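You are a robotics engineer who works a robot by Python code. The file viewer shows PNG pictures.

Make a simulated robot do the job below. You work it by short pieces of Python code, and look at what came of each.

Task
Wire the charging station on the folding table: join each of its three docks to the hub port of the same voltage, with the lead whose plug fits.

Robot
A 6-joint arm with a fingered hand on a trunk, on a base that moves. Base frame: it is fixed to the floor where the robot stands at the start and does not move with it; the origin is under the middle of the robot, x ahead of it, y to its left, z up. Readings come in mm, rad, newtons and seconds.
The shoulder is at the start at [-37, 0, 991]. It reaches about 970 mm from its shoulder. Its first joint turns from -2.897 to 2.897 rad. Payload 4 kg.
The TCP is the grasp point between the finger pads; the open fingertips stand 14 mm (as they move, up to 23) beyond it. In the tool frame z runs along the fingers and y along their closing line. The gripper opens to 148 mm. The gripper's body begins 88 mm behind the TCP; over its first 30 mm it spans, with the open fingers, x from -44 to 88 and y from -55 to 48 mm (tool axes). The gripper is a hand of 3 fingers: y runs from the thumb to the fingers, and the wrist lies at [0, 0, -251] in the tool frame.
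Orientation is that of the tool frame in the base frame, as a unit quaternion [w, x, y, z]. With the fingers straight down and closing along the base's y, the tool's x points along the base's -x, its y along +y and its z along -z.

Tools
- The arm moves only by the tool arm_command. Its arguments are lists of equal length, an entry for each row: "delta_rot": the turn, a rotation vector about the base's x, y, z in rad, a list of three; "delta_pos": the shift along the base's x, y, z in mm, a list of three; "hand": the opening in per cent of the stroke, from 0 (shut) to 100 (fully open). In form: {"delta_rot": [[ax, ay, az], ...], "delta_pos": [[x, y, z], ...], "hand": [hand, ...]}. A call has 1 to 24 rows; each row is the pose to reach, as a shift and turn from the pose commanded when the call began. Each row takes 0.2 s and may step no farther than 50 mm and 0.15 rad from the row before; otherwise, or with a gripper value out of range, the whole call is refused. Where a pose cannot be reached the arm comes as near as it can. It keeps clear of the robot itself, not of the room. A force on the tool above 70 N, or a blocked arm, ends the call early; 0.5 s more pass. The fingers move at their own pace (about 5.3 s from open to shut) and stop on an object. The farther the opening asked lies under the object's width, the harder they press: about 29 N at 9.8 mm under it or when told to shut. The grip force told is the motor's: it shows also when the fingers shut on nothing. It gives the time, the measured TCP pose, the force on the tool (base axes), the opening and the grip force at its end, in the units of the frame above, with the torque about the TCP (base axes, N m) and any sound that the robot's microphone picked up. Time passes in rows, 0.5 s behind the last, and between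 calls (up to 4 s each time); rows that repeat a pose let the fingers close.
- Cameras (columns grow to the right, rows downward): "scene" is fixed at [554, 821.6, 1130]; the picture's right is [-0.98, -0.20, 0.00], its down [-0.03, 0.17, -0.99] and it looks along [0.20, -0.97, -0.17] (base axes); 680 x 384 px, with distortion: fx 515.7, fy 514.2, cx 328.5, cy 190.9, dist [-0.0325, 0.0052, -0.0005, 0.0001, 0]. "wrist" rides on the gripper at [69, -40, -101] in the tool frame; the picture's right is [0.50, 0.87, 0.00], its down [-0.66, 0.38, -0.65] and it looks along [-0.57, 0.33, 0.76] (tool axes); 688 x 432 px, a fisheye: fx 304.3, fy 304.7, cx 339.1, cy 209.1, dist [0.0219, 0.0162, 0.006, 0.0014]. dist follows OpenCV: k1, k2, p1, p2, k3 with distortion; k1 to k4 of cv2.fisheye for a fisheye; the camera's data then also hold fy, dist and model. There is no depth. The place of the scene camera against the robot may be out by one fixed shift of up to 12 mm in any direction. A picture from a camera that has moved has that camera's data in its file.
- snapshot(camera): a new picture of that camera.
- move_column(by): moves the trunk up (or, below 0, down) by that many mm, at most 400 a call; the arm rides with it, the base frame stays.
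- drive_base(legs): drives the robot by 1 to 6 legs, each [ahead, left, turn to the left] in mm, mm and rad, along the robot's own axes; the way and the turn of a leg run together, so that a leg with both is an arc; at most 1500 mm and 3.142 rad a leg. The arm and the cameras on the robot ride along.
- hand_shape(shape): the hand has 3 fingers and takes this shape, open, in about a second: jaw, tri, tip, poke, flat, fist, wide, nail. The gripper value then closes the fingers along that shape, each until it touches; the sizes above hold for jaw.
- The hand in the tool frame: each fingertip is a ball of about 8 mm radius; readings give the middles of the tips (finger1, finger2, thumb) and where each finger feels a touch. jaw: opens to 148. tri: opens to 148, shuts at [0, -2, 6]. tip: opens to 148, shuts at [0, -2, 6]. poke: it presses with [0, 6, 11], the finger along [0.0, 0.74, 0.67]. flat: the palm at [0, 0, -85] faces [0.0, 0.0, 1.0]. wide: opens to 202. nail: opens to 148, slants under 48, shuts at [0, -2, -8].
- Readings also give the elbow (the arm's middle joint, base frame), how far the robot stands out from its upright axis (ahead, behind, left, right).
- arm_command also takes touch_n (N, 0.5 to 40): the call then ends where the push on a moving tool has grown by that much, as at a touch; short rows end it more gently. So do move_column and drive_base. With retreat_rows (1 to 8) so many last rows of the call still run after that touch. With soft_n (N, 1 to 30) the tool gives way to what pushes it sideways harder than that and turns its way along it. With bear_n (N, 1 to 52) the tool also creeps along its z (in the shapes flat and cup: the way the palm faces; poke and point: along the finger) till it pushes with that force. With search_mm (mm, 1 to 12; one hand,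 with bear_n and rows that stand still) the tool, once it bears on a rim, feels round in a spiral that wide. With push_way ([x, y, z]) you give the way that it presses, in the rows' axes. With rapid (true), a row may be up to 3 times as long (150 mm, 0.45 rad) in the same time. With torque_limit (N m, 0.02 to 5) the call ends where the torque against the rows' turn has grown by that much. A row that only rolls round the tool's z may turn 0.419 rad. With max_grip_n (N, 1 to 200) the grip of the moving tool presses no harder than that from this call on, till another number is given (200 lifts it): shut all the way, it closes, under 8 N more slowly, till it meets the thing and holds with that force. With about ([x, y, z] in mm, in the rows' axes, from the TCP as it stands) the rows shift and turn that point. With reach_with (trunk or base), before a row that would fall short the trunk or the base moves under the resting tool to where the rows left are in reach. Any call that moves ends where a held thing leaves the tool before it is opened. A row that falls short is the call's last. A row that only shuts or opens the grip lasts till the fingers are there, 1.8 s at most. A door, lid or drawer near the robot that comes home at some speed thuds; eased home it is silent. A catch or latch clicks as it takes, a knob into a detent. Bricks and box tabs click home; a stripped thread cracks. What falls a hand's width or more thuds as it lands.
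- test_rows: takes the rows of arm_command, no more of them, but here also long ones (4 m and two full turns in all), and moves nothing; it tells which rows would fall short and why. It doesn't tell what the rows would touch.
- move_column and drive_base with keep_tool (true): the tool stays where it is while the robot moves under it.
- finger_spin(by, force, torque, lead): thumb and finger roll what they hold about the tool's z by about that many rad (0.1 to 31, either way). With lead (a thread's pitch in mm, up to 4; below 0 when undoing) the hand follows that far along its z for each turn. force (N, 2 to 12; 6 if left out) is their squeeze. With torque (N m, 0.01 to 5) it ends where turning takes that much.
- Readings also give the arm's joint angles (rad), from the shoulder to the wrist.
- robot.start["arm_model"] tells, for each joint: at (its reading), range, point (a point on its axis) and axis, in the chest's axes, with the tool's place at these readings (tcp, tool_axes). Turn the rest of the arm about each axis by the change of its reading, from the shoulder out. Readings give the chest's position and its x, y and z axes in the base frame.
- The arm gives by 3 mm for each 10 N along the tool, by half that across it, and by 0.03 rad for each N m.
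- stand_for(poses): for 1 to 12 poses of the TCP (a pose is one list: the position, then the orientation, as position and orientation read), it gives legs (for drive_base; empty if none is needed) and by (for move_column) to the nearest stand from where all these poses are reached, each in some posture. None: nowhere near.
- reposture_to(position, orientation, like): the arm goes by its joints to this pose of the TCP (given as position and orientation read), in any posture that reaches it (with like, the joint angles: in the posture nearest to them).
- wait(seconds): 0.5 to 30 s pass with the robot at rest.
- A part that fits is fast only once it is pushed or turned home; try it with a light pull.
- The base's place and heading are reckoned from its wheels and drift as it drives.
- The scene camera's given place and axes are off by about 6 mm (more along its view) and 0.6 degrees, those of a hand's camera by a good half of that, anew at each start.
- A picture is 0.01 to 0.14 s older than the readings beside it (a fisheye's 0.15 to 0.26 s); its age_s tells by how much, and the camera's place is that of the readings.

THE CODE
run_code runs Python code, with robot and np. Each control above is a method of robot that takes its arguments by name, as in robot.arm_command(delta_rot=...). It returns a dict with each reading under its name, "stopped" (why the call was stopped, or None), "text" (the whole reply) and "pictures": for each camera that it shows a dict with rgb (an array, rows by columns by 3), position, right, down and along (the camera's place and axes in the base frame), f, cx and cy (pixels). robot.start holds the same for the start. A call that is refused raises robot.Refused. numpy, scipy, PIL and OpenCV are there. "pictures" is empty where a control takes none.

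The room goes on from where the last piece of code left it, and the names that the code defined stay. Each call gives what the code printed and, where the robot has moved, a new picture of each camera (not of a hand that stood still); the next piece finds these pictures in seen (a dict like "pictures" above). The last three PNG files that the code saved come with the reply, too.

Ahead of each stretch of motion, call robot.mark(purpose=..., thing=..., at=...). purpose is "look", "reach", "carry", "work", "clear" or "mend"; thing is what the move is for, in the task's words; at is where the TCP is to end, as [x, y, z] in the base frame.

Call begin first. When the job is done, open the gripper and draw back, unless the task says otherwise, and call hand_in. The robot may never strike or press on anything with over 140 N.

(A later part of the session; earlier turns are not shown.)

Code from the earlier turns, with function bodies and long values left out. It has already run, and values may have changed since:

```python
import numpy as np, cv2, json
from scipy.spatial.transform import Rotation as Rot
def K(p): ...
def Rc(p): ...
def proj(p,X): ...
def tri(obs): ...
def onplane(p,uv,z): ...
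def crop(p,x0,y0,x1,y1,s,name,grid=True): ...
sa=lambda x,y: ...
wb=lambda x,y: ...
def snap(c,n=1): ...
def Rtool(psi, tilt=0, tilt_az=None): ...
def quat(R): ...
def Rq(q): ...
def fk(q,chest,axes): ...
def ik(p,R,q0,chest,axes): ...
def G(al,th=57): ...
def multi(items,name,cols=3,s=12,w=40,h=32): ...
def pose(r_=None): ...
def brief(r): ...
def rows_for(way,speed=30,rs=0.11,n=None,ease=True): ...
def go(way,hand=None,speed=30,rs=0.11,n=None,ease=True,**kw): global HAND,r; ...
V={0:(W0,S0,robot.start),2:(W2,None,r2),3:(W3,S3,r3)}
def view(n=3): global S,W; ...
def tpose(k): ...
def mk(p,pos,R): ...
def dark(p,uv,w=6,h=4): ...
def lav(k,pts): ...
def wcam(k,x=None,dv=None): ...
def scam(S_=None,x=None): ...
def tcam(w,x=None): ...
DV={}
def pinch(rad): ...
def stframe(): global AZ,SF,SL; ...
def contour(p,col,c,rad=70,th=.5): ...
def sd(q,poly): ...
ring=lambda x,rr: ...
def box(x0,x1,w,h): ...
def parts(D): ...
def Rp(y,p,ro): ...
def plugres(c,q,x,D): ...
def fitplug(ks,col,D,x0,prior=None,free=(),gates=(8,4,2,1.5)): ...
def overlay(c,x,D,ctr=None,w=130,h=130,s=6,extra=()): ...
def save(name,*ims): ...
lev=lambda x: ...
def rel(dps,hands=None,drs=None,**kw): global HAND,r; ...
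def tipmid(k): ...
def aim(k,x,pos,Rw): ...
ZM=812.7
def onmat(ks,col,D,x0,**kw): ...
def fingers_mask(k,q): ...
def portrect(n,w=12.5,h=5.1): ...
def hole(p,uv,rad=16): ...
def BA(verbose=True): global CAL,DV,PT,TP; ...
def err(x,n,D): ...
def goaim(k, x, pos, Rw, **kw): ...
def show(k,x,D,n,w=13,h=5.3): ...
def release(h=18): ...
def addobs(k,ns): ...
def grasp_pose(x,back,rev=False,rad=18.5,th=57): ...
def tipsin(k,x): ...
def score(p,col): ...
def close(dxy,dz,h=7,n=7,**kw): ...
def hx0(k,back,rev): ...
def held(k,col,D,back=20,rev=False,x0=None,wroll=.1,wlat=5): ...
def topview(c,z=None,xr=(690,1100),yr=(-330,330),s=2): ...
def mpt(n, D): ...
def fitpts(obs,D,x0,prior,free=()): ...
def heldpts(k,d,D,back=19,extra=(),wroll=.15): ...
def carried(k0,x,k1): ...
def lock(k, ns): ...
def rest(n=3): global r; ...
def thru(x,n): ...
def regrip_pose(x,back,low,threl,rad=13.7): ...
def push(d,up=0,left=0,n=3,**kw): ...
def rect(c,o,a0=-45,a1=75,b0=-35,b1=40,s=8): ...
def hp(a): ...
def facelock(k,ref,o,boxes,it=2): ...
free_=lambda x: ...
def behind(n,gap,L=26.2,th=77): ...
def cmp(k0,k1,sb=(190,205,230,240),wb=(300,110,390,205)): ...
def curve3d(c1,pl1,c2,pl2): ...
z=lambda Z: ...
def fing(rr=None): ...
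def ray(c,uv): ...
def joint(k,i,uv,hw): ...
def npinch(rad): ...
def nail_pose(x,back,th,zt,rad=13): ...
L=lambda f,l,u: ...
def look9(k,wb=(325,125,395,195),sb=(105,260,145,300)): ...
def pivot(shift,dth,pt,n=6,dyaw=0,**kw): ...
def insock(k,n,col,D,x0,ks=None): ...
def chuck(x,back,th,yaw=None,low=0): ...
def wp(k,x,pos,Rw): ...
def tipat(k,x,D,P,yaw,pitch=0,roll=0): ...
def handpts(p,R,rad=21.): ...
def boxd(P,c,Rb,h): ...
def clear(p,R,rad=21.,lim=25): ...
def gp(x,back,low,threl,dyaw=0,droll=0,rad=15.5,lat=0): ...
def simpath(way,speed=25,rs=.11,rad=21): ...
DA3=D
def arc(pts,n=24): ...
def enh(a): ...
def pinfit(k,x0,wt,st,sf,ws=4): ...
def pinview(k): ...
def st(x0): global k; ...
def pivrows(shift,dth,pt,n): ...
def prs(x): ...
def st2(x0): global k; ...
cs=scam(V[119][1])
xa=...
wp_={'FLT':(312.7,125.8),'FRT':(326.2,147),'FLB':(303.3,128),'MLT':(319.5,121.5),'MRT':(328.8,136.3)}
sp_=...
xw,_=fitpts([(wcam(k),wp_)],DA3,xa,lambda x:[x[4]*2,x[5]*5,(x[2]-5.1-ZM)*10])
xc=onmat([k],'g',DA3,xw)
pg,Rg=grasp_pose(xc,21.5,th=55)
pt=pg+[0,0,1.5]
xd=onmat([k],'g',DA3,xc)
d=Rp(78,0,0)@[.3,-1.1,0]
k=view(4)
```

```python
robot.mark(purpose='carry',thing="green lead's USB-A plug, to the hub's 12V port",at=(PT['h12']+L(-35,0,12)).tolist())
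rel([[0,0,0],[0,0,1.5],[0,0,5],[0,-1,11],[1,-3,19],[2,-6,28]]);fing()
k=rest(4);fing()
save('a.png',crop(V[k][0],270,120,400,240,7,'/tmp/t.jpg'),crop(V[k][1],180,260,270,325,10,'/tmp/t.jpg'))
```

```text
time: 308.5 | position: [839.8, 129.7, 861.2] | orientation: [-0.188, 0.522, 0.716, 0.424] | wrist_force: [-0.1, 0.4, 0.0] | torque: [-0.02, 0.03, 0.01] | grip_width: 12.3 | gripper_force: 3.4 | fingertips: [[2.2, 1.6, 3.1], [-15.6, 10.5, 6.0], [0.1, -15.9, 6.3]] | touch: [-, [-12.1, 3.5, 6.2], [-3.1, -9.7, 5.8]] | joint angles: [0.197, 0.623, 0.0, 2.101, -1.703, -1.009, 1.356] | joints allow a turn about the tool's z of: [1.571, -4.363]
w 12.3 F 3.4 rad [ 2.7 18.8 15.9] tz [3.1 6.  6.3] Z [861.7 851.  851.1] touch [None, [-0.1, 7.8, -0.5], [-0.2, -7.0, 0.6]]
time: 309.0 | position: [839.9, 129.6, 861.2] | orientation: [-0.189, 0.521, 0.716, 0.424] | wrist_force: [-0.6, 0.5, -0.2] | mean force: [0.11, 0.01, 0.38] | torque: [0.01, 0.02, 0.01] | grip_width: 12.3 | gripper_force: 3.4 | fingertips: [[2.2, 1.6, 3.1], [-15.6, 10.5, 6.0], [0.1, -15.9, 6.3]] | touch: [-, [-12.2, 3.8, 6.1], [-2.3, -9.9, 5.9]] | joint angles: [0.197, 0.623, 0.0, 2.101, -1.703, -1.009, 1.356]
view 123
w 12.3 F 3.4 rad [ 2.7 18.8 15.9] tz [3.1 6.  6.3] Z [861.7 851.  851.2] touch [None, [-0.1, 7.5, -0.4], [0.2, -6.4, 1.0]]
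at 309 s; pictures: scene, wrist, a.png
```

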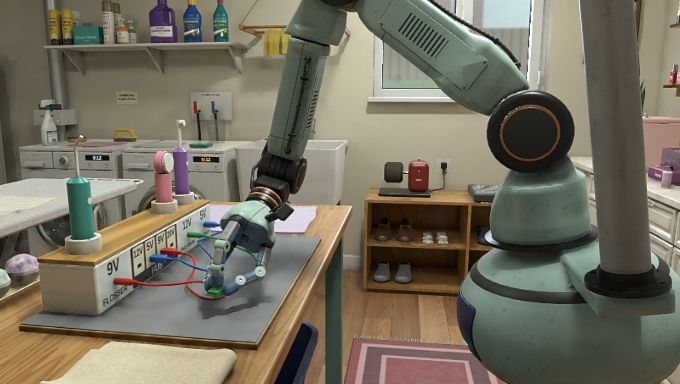

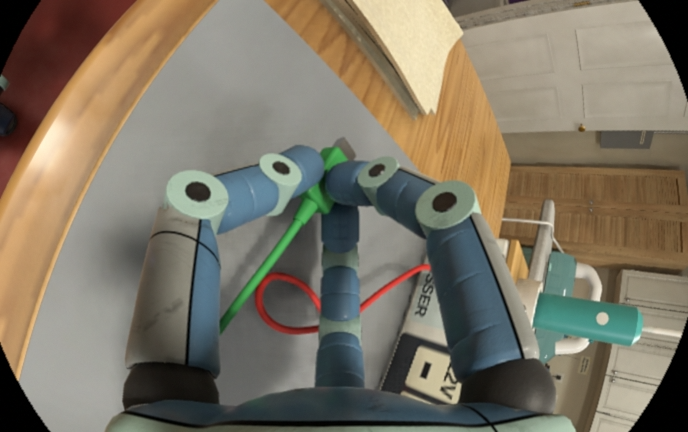

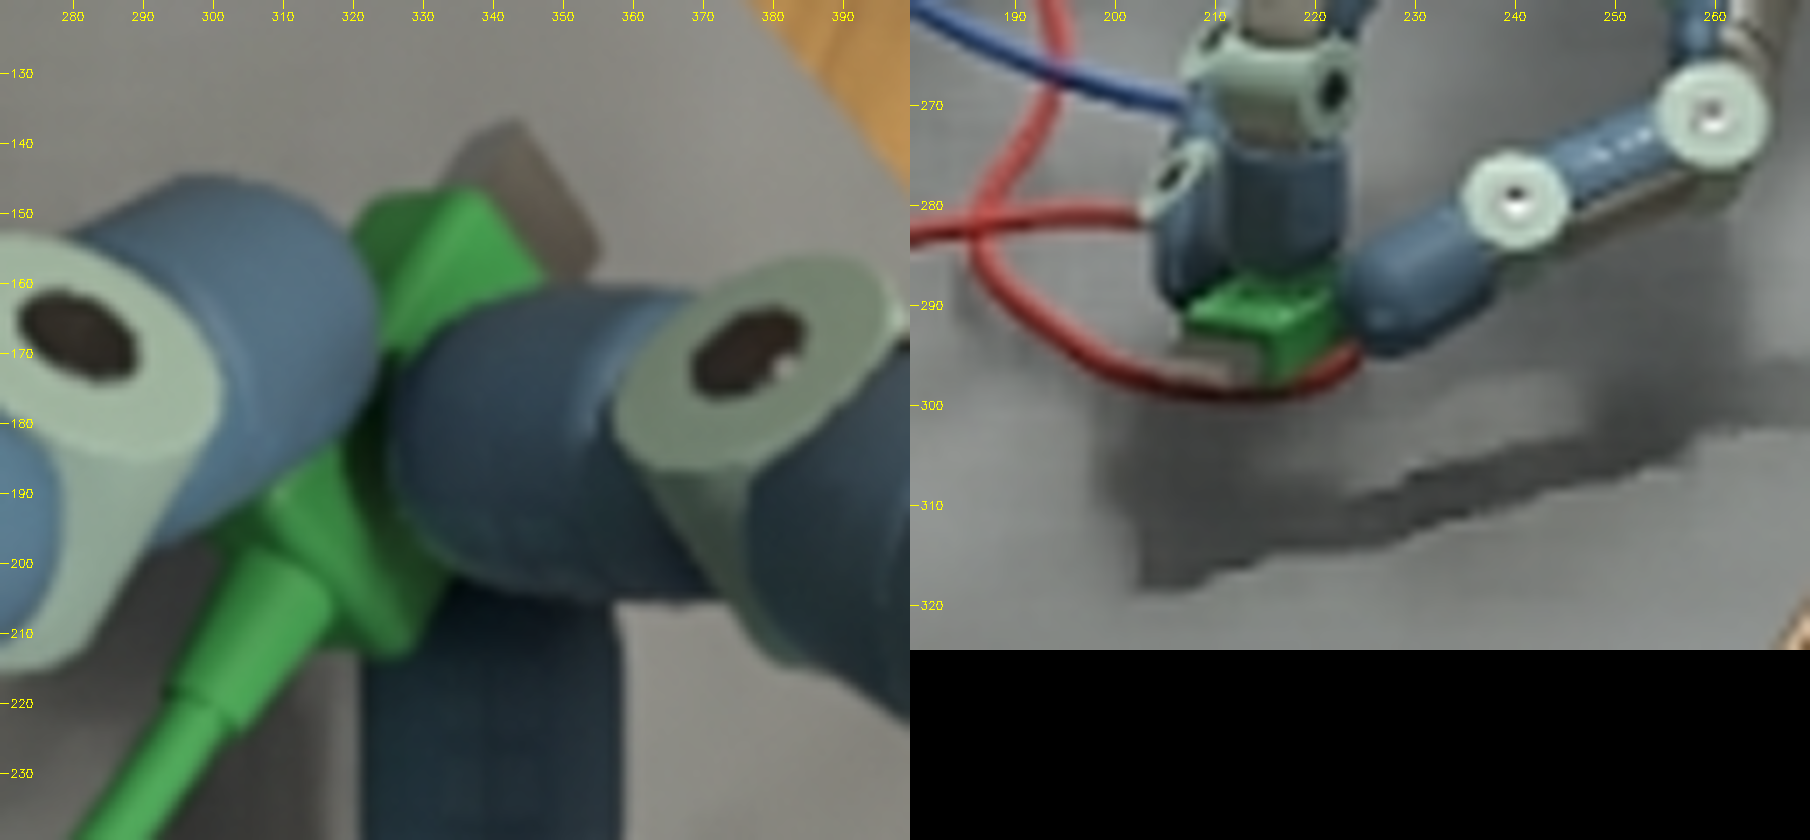

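```python
x0=carried(122,xd,123);print(x0)
wp_={'FLT':(337.7,146.7),'FLB':(324.5,148),'RLT':(308.5,189.5),'RRT':(327.3,213),'RLB':(299,195),'MLT':(343.8,137),'MRT':(355.3,155.5),'SRE':(298.5,220)}
del wp_['RLB']
sp_={'FRT':(207.3,291.0),'FLT':(215.8,292.0),'FLB':(215.6,298)}
xe,_=fitpts([(wcam(k),wp_),(scam(V[k][1]),sp_)],DA3,x0,lambda x:[x[5]*.1]);tipsin(k,xe)
xf,_=fitplug([k],'g',DA3,xe,lambda x:[x[5]*.1]);tipsin(k,xf)
pt,Rt=tipat(k,xe,DA3,PT['h12']+L(-14,0,1),AZ,-1,0);print(pt,np.degrees(np.arccos(-Rt[2,2])),np.degrees(np.arctan2(Rt[1,2],Rt[0,2])),Rot.from_matrix(Rt@G(AZ,55).T).as_rotvec(degrees=True))
p0,R0=pose()
way=arc([[*p0,78,55],[878,106,880,52,55],[928,75,880,19,55],[*pt,AZ,55]],16);way[-1]=(pt,Rt)
simpath(way,14,rad=17);show(k,xe,DA3,'h12')
```

```text
[845.02 151.23 846.29  77.67  -0.57   0.08]
fit [846.31 150.29 846.1   78.82  -1.64   1.12] res [ 0.4  0.2 -1.1  0.6 -0.5  0.7 -0.2  0.4  0.9  0.8  0.2 -0.8  0.9 -1.7  0.3  0.1  0.6  0.3  1.3  0.5  0.1]
tips in plug frame [[-17.6, 1.1, 13.8], [-21.4, -15.6, 3.3], [-20.5, 15.1, 2.9]]
fit [846.13 150.62 846.66  80.81   0.82  -0.57] n [72] rms 0.30
tips in plug frame [[-17.3, 1.1, 14.0], [-22.1, -15.2, 3.2], [-20.1, 15.5, 3.7]]
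[969.56  61.11 868.04] 55.99551138319635 0.832942919366587 [-1.02 -1.02 -0.84]
[846. 126. 865.] [ 0.2   0.6   0.    2.13 -1.64 -0.99  1.35] 0.0 {}
[852. 122. 869.] [ 0.2   0.58  0.    2.17 -1.56 -0.97  1.34] 0.0 {}
[860. 118. 873.] [ 0.2   0.56  0.    2.2  -1.47 -0.95  1.32] 0.0 {}
[868. 113. 876.] [ 0.2   0.54  0.    2.23 -1.36 -0.93  1.31] 0.0 {}
[876. 107. 879.] [ 0.18  0.52  0.    2.27 -1.23 -0.91  1.28] 0.0 {}
[884. 102. 881.] [ 0.17  0.51  0.    2.3  -1.1  -0.89  1.25] 0.0 {}
[893.  96. 882.] [ 0.14  0.5   0.    2.32 -0.95 -0.88  1.22] 0.0 {}
[902.  90. 883.] [ 0.11  0.49  0.    2.34 -0.79 -0.86  1.19] 0.0 {}
[911.  84. 882.] [ 0.07  0.49  0.    2.35 -0.63 -0.85  1.16] 0.0 {}
[921.  79. 881.] [ 0.03  0.49  0.    2.35 -0.46 -0.84  1.13] 0.0 {}
[932.  73. 879.] [-0.01  0.5   0.    2.34 -0.31 -0.83  1.1 ] 0.0 {}
[943.  69. 877.] [-0.04  0.52  0.    2.32 -0.17 -0.81  1.07] 0.0 {}
[953.  66. 874.] [-0.07  0.53  0.    2.29 -0.05 -0.8   1.04] 0.0 {}
[962.  63. 871.] [-0.09  0.55  0.    2.26  0.04 -0.79  1.02] 0.0 {}
[970.  61. 868.] [-0.12  0.57  0.    2.24  0.16 -0.81  0.97] 0.0 {}
at 309 s; pictures: a.png
```

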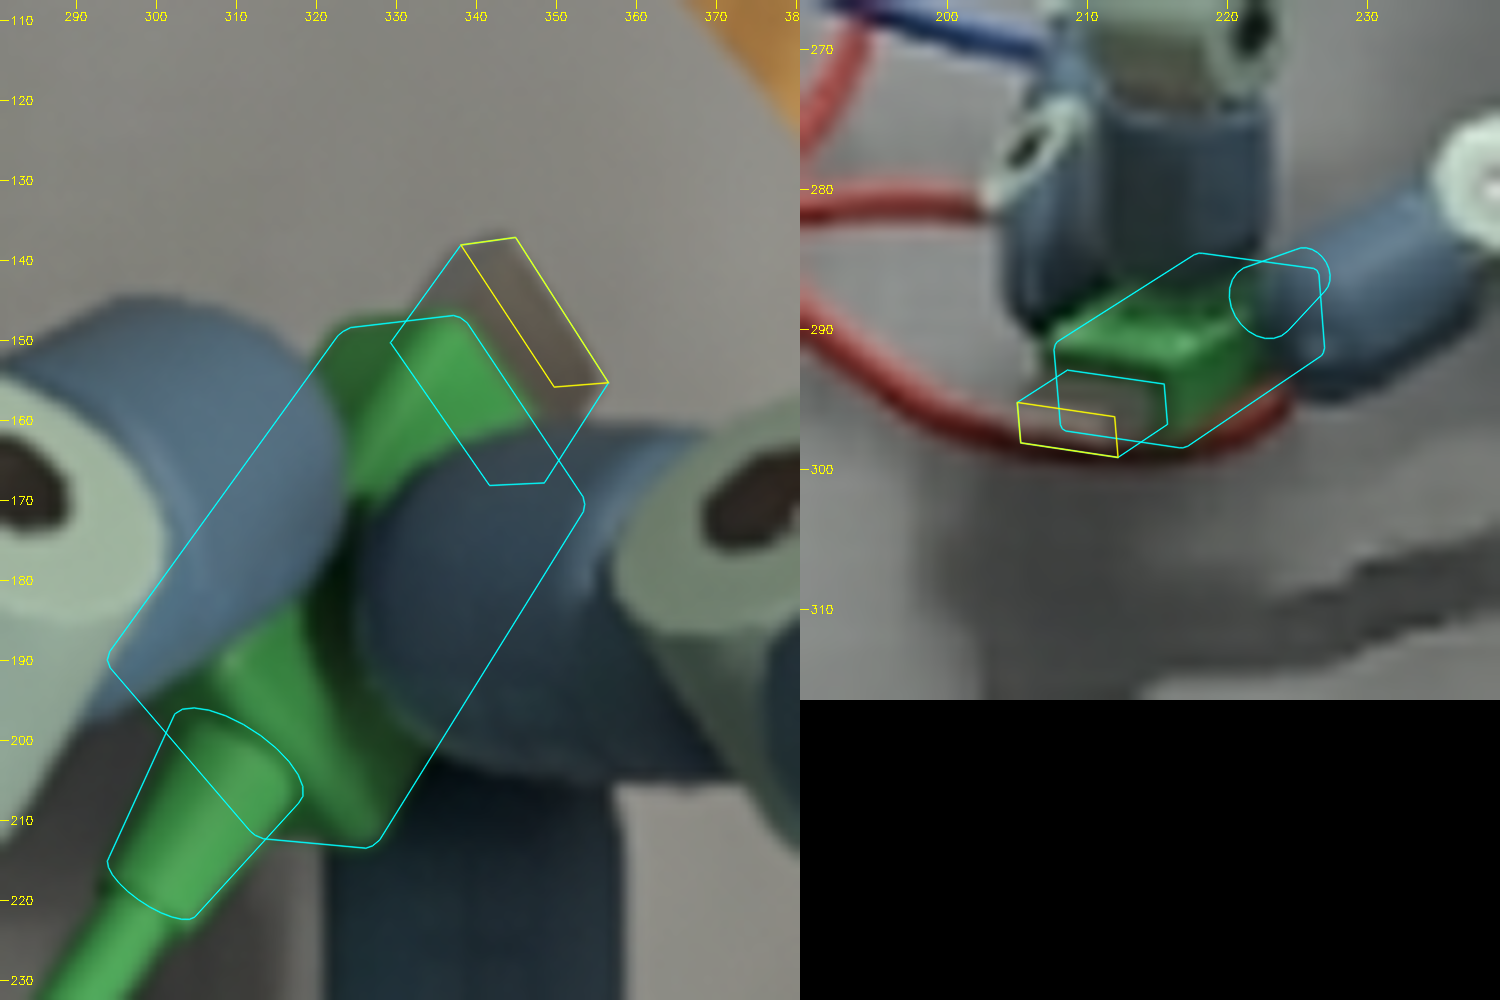

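```python
go(way,n=22);fing()
k=rest(6);fing()
save('a.png',crop(V[k][0],280,90,410,230,7,'/tmp/t.jpg'),crop(V[k][1],120,230,200,295,11,'/tmp/t.jpg'))
```

```text
time: 313.8 | position: [971.7, 61.6, 866.3] | orientation: [0.123, 0.849, 0.247, 0.451] | wrist_force: [0.3, -0.4, -0.6] | torque: [0.01, -0.01, -0.02] | grip_width: 12.4 | gripper_force: 2.9 | fingertips: [[2.2, 1.6, 3.1], [-14.4, 10.8, 5.9], [0.1, -15.9, 6.3]] | touch: [-, [-11.2, 3.6, 5.9], [-3.3, -9.7, 6.1]] | joint angles: [-0.124, 0.574, 0.0, 2.224, 0.164, -0.796, 0.962] | joints allow a turn about the tool's z of: [1.92, -3.84]
w 12.4 F 2.9 rad [ 2.7 17.9 15.9] tz [3.1 5.9 6.3] Z [866.8 857.5 856. ] touch [None, [-0.6, 7.8, -0.9], [0.0, -7.1, 0.4]]
time: 314.3 | position: [971.6, 61.8, 866.4] | orientation: [0.123, 0.849, 0.247, 0.451] | wrist_force: [0.2, -0.6, -0.6] | mean force: [-0.34, -0.16, -0.42] | torque: [-0.03, 0.02, -0.04] | grip_width: 12.8 | gripper_force: 3.0 | fingertips: [[2.2, 1.6, 3.1], [-14.9, 8.9, 5.8], [0.1, -15.9, 6.3]] | touch: [-, [-11.6, 4.2, 6.3], [-2.7, -9.9, 6.0]] | joint angles: [-0.126, 0.574, 0.0, 2.224, 0.164, -0.796, 0.962]
view 124
w 12.8 F 3.0 rad [ 2.7 17.4 15.9] tz [3.1 5.8 6.3] Z [866.9 856.5 856.1] touch [None, [0.6, 5.7, 0.0], [0.2, -6.6, 0.8]]
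at 314 s; pictures: scene, wrist, a.png
```

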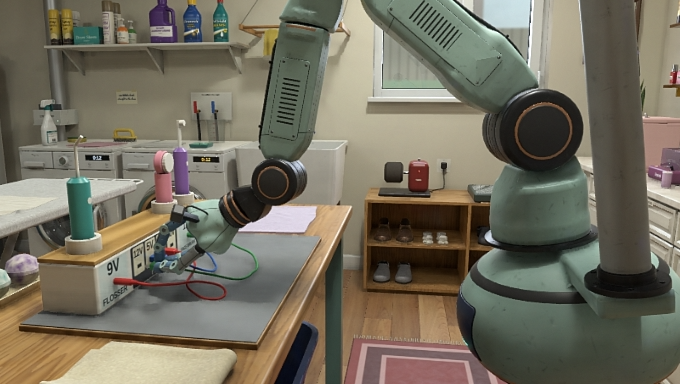

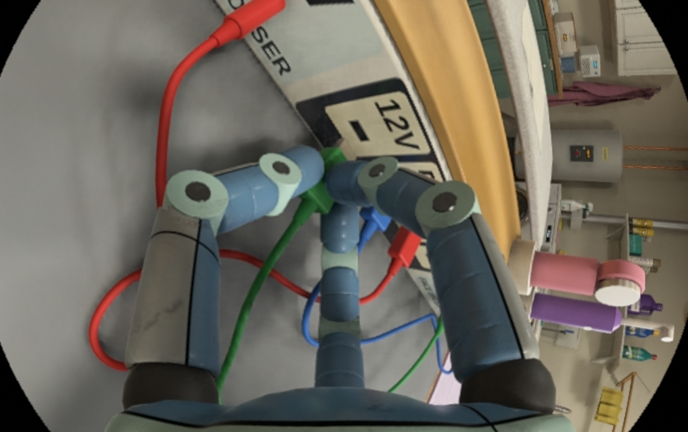

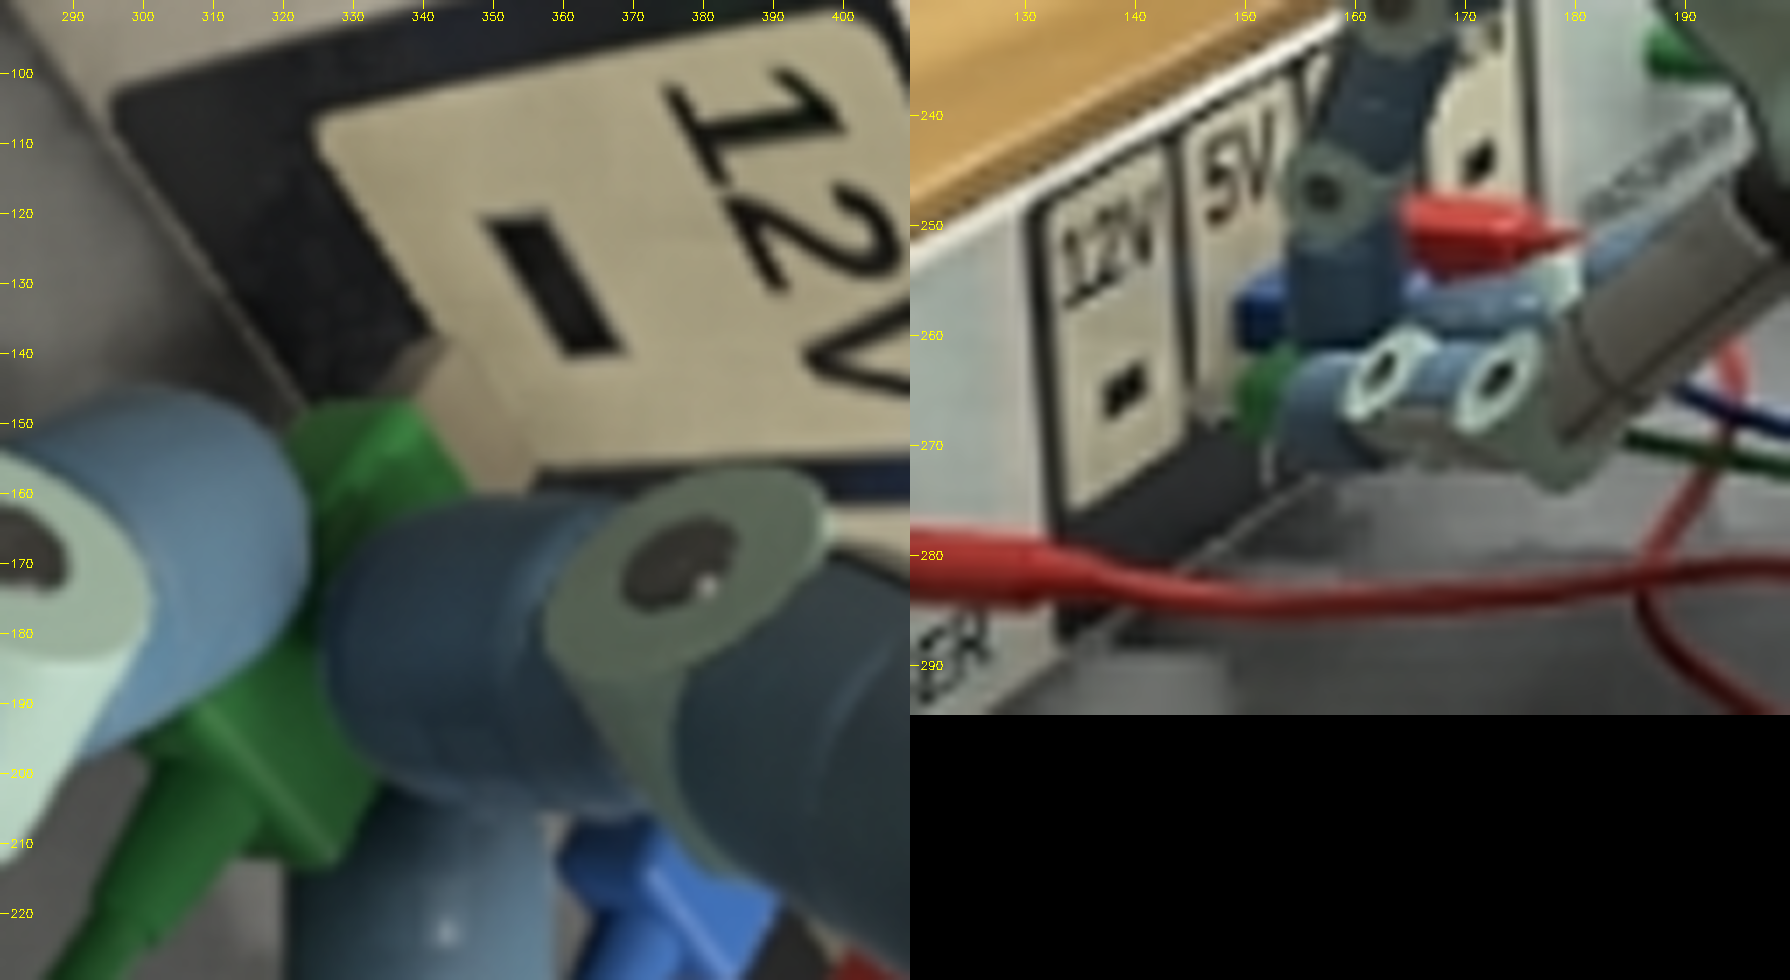

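```python
lock(k,['h12'])
cs=scam(V[k][1]);hs=dark(V[k][1],proj(cs,PT['h12']),3,4);SO=proj(cs,PT['h12'])-hs;print(SO)
x0=carried(123,xe,k);err(x0,'h12',DA3);x1=carried(123,xf,k);err(x1,'h12',DA3)
xg,_=fitplug([k],'g',DA3,x0,lambda x:[x[5]*.1]);tipsin(k,xg);err(xg,'h12',DA3)
wp_={'FLT':(337.7,147.0),'FLB':(324.3,148),'RLT':(308.3,189.5),'RRT':(327.3,213),'MLT':(343.3,137.3)}
sp_={'FRT':np.array((153,261))+SO,'FLT':np.array((149.2,263.4))+SO,'FLB':np.array((149.6,269.1))+SO}
xh,_=fitpts([(wcam(k),wp_),(cs,sp_)],DA3,x0,lambda x:[x[5]*.2]);tipsin(k,xh);err(xh,'h12',DA3)
show(k,xh,DA3,'h12');look9(k,(315,110,385,180),(132,252,162,280))
```

```text
{'h12': array([ 0.25, -2.02])}
[ 0.27 -0.03]
tip vs port: ahead -13.57 left 0.39 up 0.79 | yaw 0.2 pitch -1.2 roll -0.2
tip vs port: ahead -13.29 left 0.97 up 1.73 | yaw 2.2 pitch 1.3 roll -1.9
fit [994.17  59.69 851.47   3.92   1.34  -1.45] n [72] rms 0.48
tips in plug frame [[-18.5, 2.6, 16.2], [-23.3, -12.1, 5.5], [-21.5, 16.8, 5.7]]
tip vs port: ahead -12.00 left -0.72 up -0.36 | yaw 1.5 pitch 1.3 roll -1.5
fit [992.54  61.2  853.06   2.57  -1.72  -0.15] res [ 0.2 -0.6 -1.2  0.3 -0.   0.2  0.1  0.   1.1  0.1  0.3  0.1 -0.2  0.5 -0.   0.3 -0. ]
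tips in plug frame [[-17.7, 0.9, 13.5], [-21.7, -14.1, 3.0], [-20.5, 14.9, 2.6]]
tip vs port: ahead -13.57 left 0.64 up 0.75 | yaw 0.2 pitch -1.7 roll -0.2
at 314 s; pictures: a.png, b.png
```

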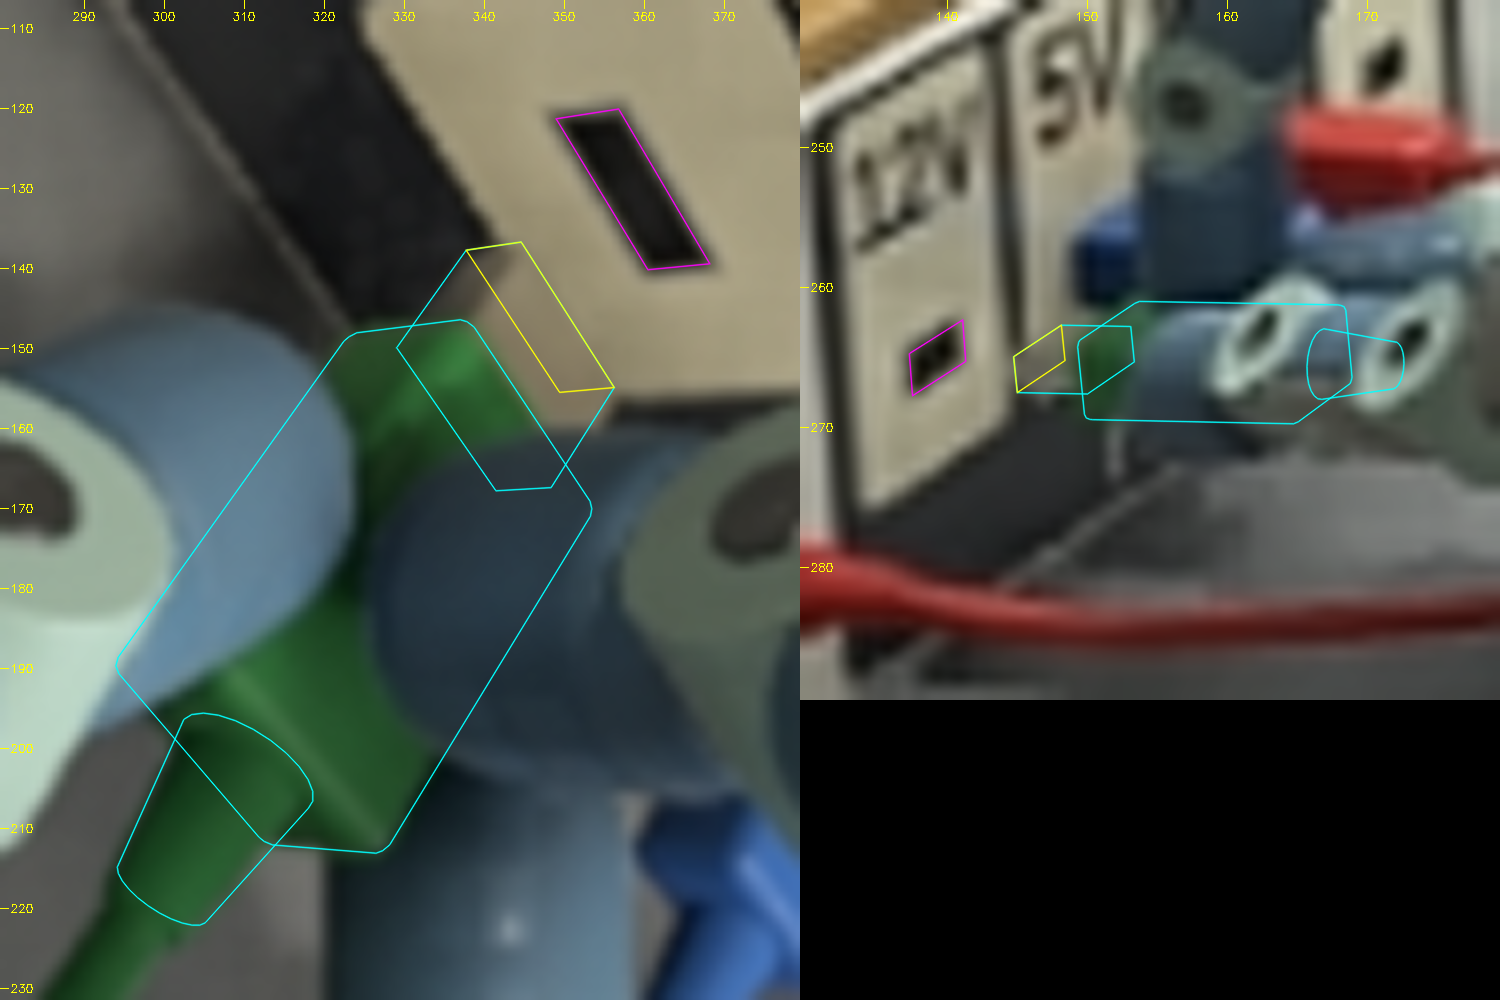

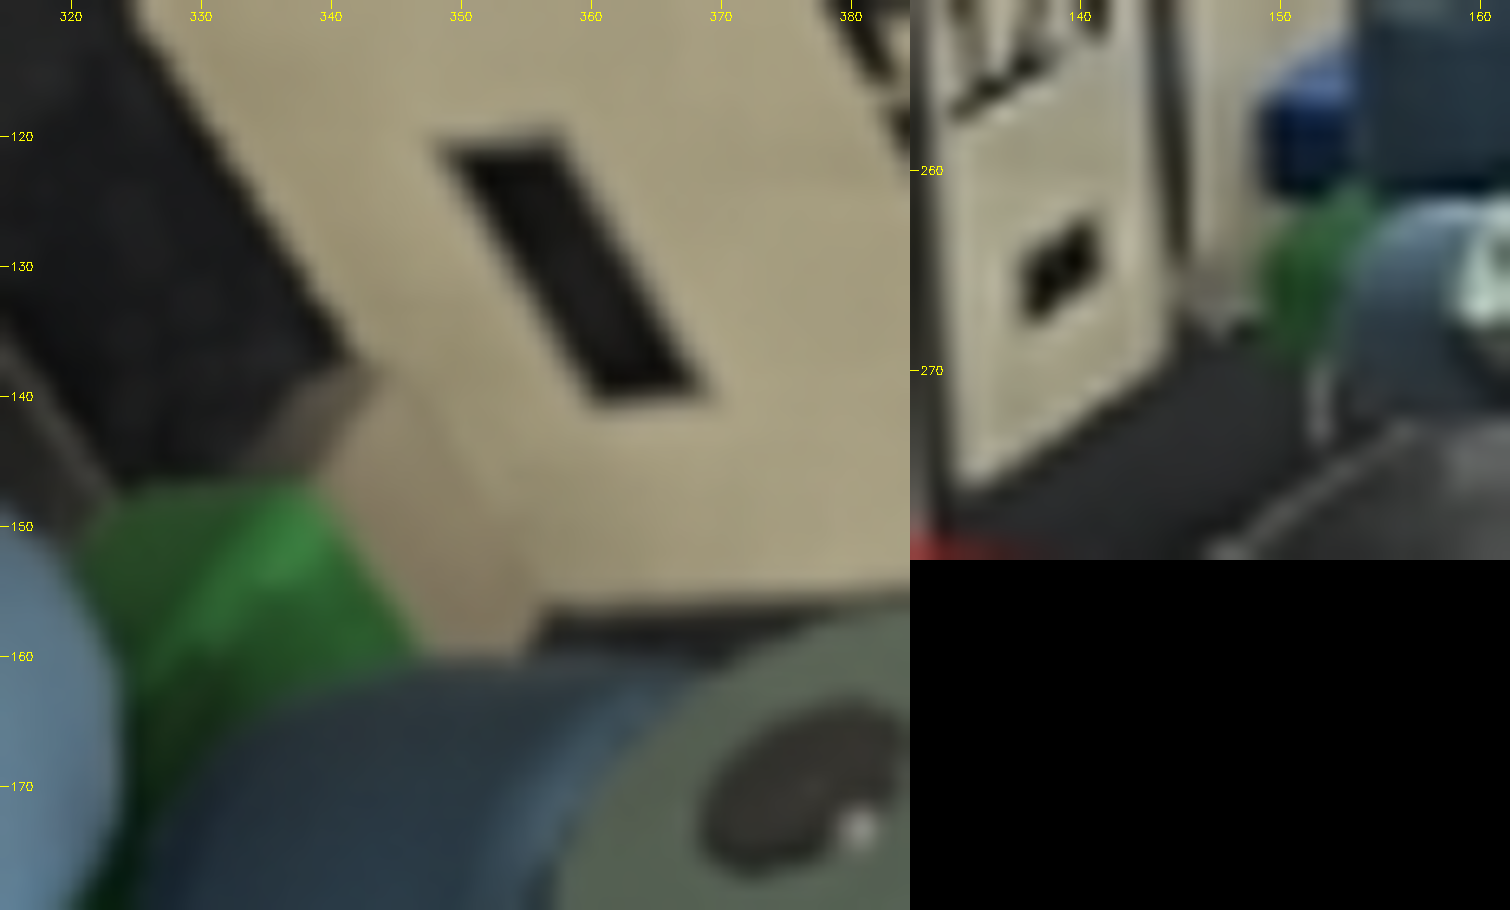

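```python
push(11.7,-.7,-.5,n=4,max_grip_n=9)
k=view(6);fing()
BH=[(-12,13,16,31),(14,26,-24,-12),(14,26,24,40)]
DV[k]=DV[124].copy();facelock(k,124,PT['h12'],BH)
xi=carried(124,xh,k);err(xi,'h12',DA3)
show(k,xi,DA3,'h12');look9(k,(315,110,385,180),(132,252,162,280))
```

```text
time: 315.5 | position: [982.3, 62.2, 865.0] | orientation: [0.123, 0.849, 0.247, 0.451] | wrist_force: [0.4, -0.4, 0.4] | mean force: [0.38, 0.06, -0.33] | torque: [0.03, -0.04, -0.03] | grip_width: 13.3 | gripper_force: 4.3 | fingertips: [[1.6, 0.5, 1.9], [-14.3, 9.9, 5.8], [0.0, -15.2, 6.5]] | touch: [-, [-11.9, 4.7, 6.2], [-3.1, -10.9, 6.2]] | joint angles: [-0.122, 0.59, 0.0, 2.185, 0.166, -0.771, 0.958] | joints allow a turn about the tool's z of: [1.92, -3.84]
view 125
w 13.3 F 4.3 rad [ 1.6 17.3 15.2] tz [1.9 5.8 6.5] Z [865.3 855.9 854.8] touch [None, [-0.0, 5.7, -0.8], [-0.5, -5.3, -0.2]]
125 dv [-0.54 -1.08 -0.29] match [0.99, 0.99, 1.0] res [-0.  0.  0. -0. -0. -0.]
tip vs port: ahead -2.31 left 0.89 up -1.51 | yaw 0.1 pitch -1.8 roll -0.1
at 316 s; pictures: scene, wrist, a.png, b.png
```

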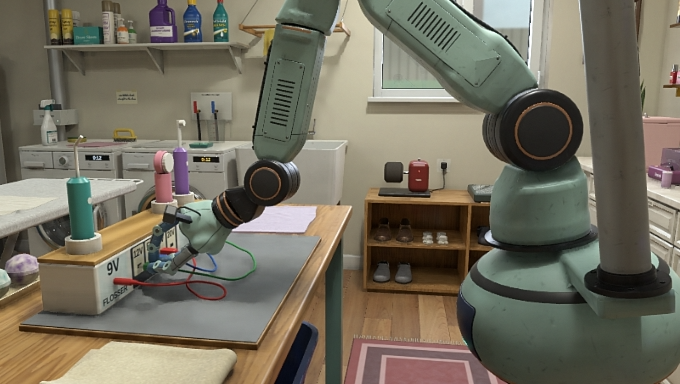

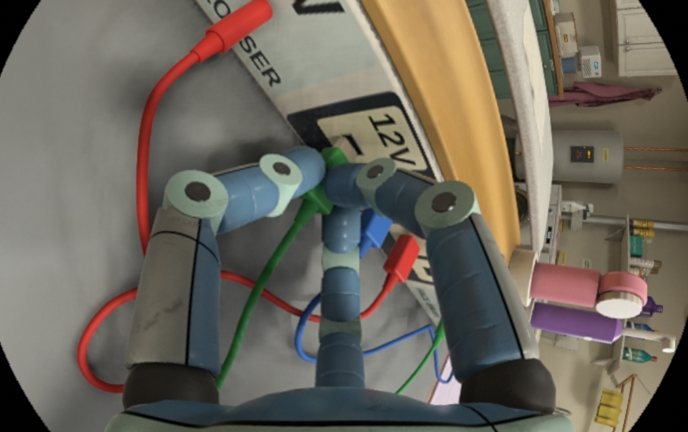

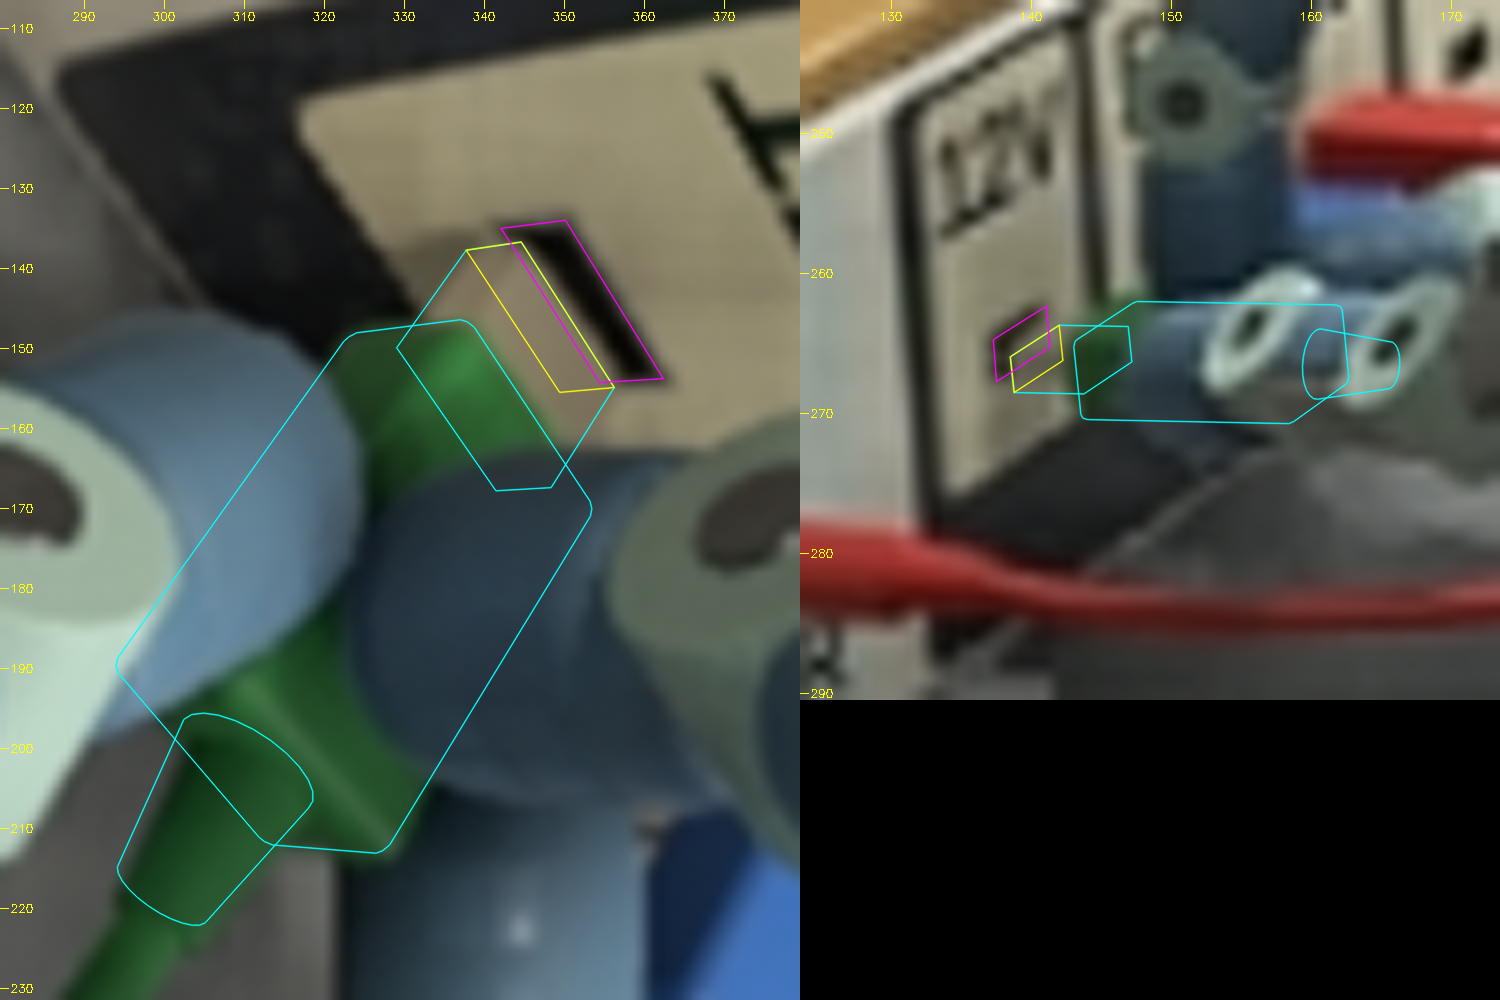

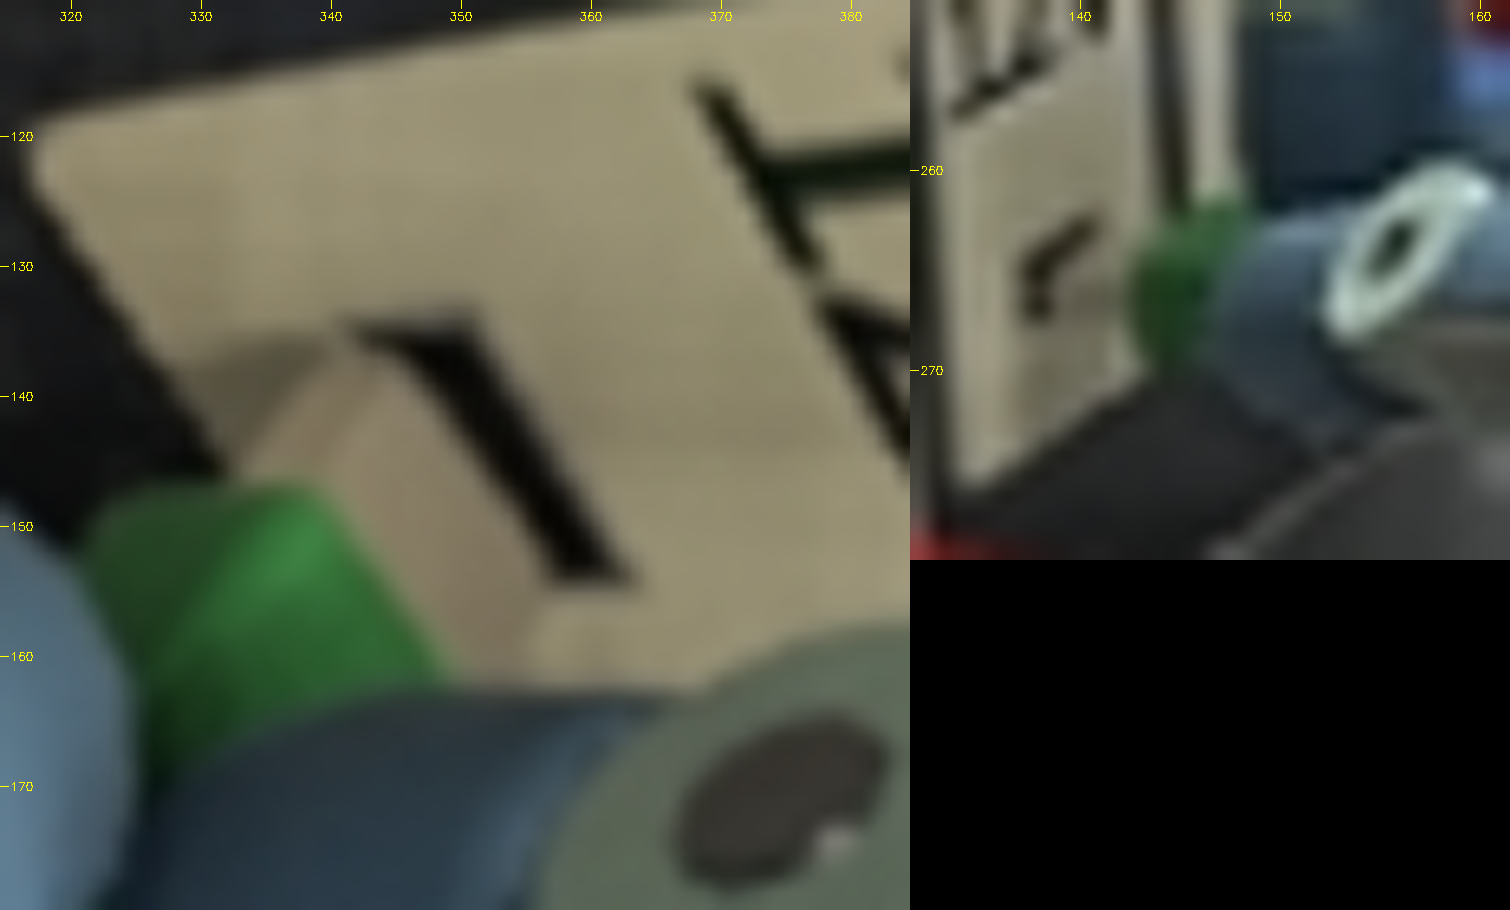

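```python
robot.mark(purpose='work',thing="green lead's USB-A plug, into the hub's 12V port",at=(pose()[0]+L(12,0,1)).tolist())
rel([L(.6,-.5,.9),L(1.8,-.55,1),L(3.2,-.55,1),L(4.6,-.55,1),L(6,-.55,1),L(7,-.55,1),L(7,-.55,1),L(7,-.55,1)],touch_n=3.5)
k=view(6);fing()
DV[k]=DV[k-1].copy();facelock(k,124,PT['h12'],BH)
xi=carried(124,xh,k);err(xi,'h12',DA3)
show(k,xi,DA3,'h12');look9(k,(315,110,385,180),(132,252,162,280))
```

```text
time: 317.5 | position: [989.0, 61.6, 867.4] | orientation: [0.124, 0.849, 0.246, 0.451] | wrist_force: [-2.8, -0.4, 1.5] | mean force: [-2.9, -0.47, 0.39] | torque: [0.01, 0.0, 0.02] | grip_width: 13.4 | gripper_force: 9.3 | fingertips: [[0.1, 0.8, 1.7], [-13.6, 9.3, 5.3], [-0.7, -15.7, 5.0]] | touch: [[-4.0, -2.3, 8.9], [-10.6, 5.5, 4.8], [-3.0, -9.6, 5.4]] | joint angles: [-0.12, 0.59, 0.0, 2.168, 0.166, -0.756, 0.955] | joints allow a turn about the tool's z of: [1.92, -3.84]
view 126
w 13.4 F 9.3 rad [ 0.5 16.4 15.7] tz [1.7 5.3 5. ] Z [866.9 858.9 857.3] touch [[3.1, 0.5, -8.3], [-0.1, 4.8, 0.8], [1.0, -6.4, 0.8]]
126 dv [-1.23 -0.35 -0.66] match [0.92, 0.99, 0.99] res [ 0.  -0.  -0.1  0.   0.   0. ]
tip vs port: ahead 3.01 left 0.45 up 0.31 | yaw 0.1 pitch -1.8 roll -0.1
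at 318 s; pictures: scene, wrist, a.png, b.png
```

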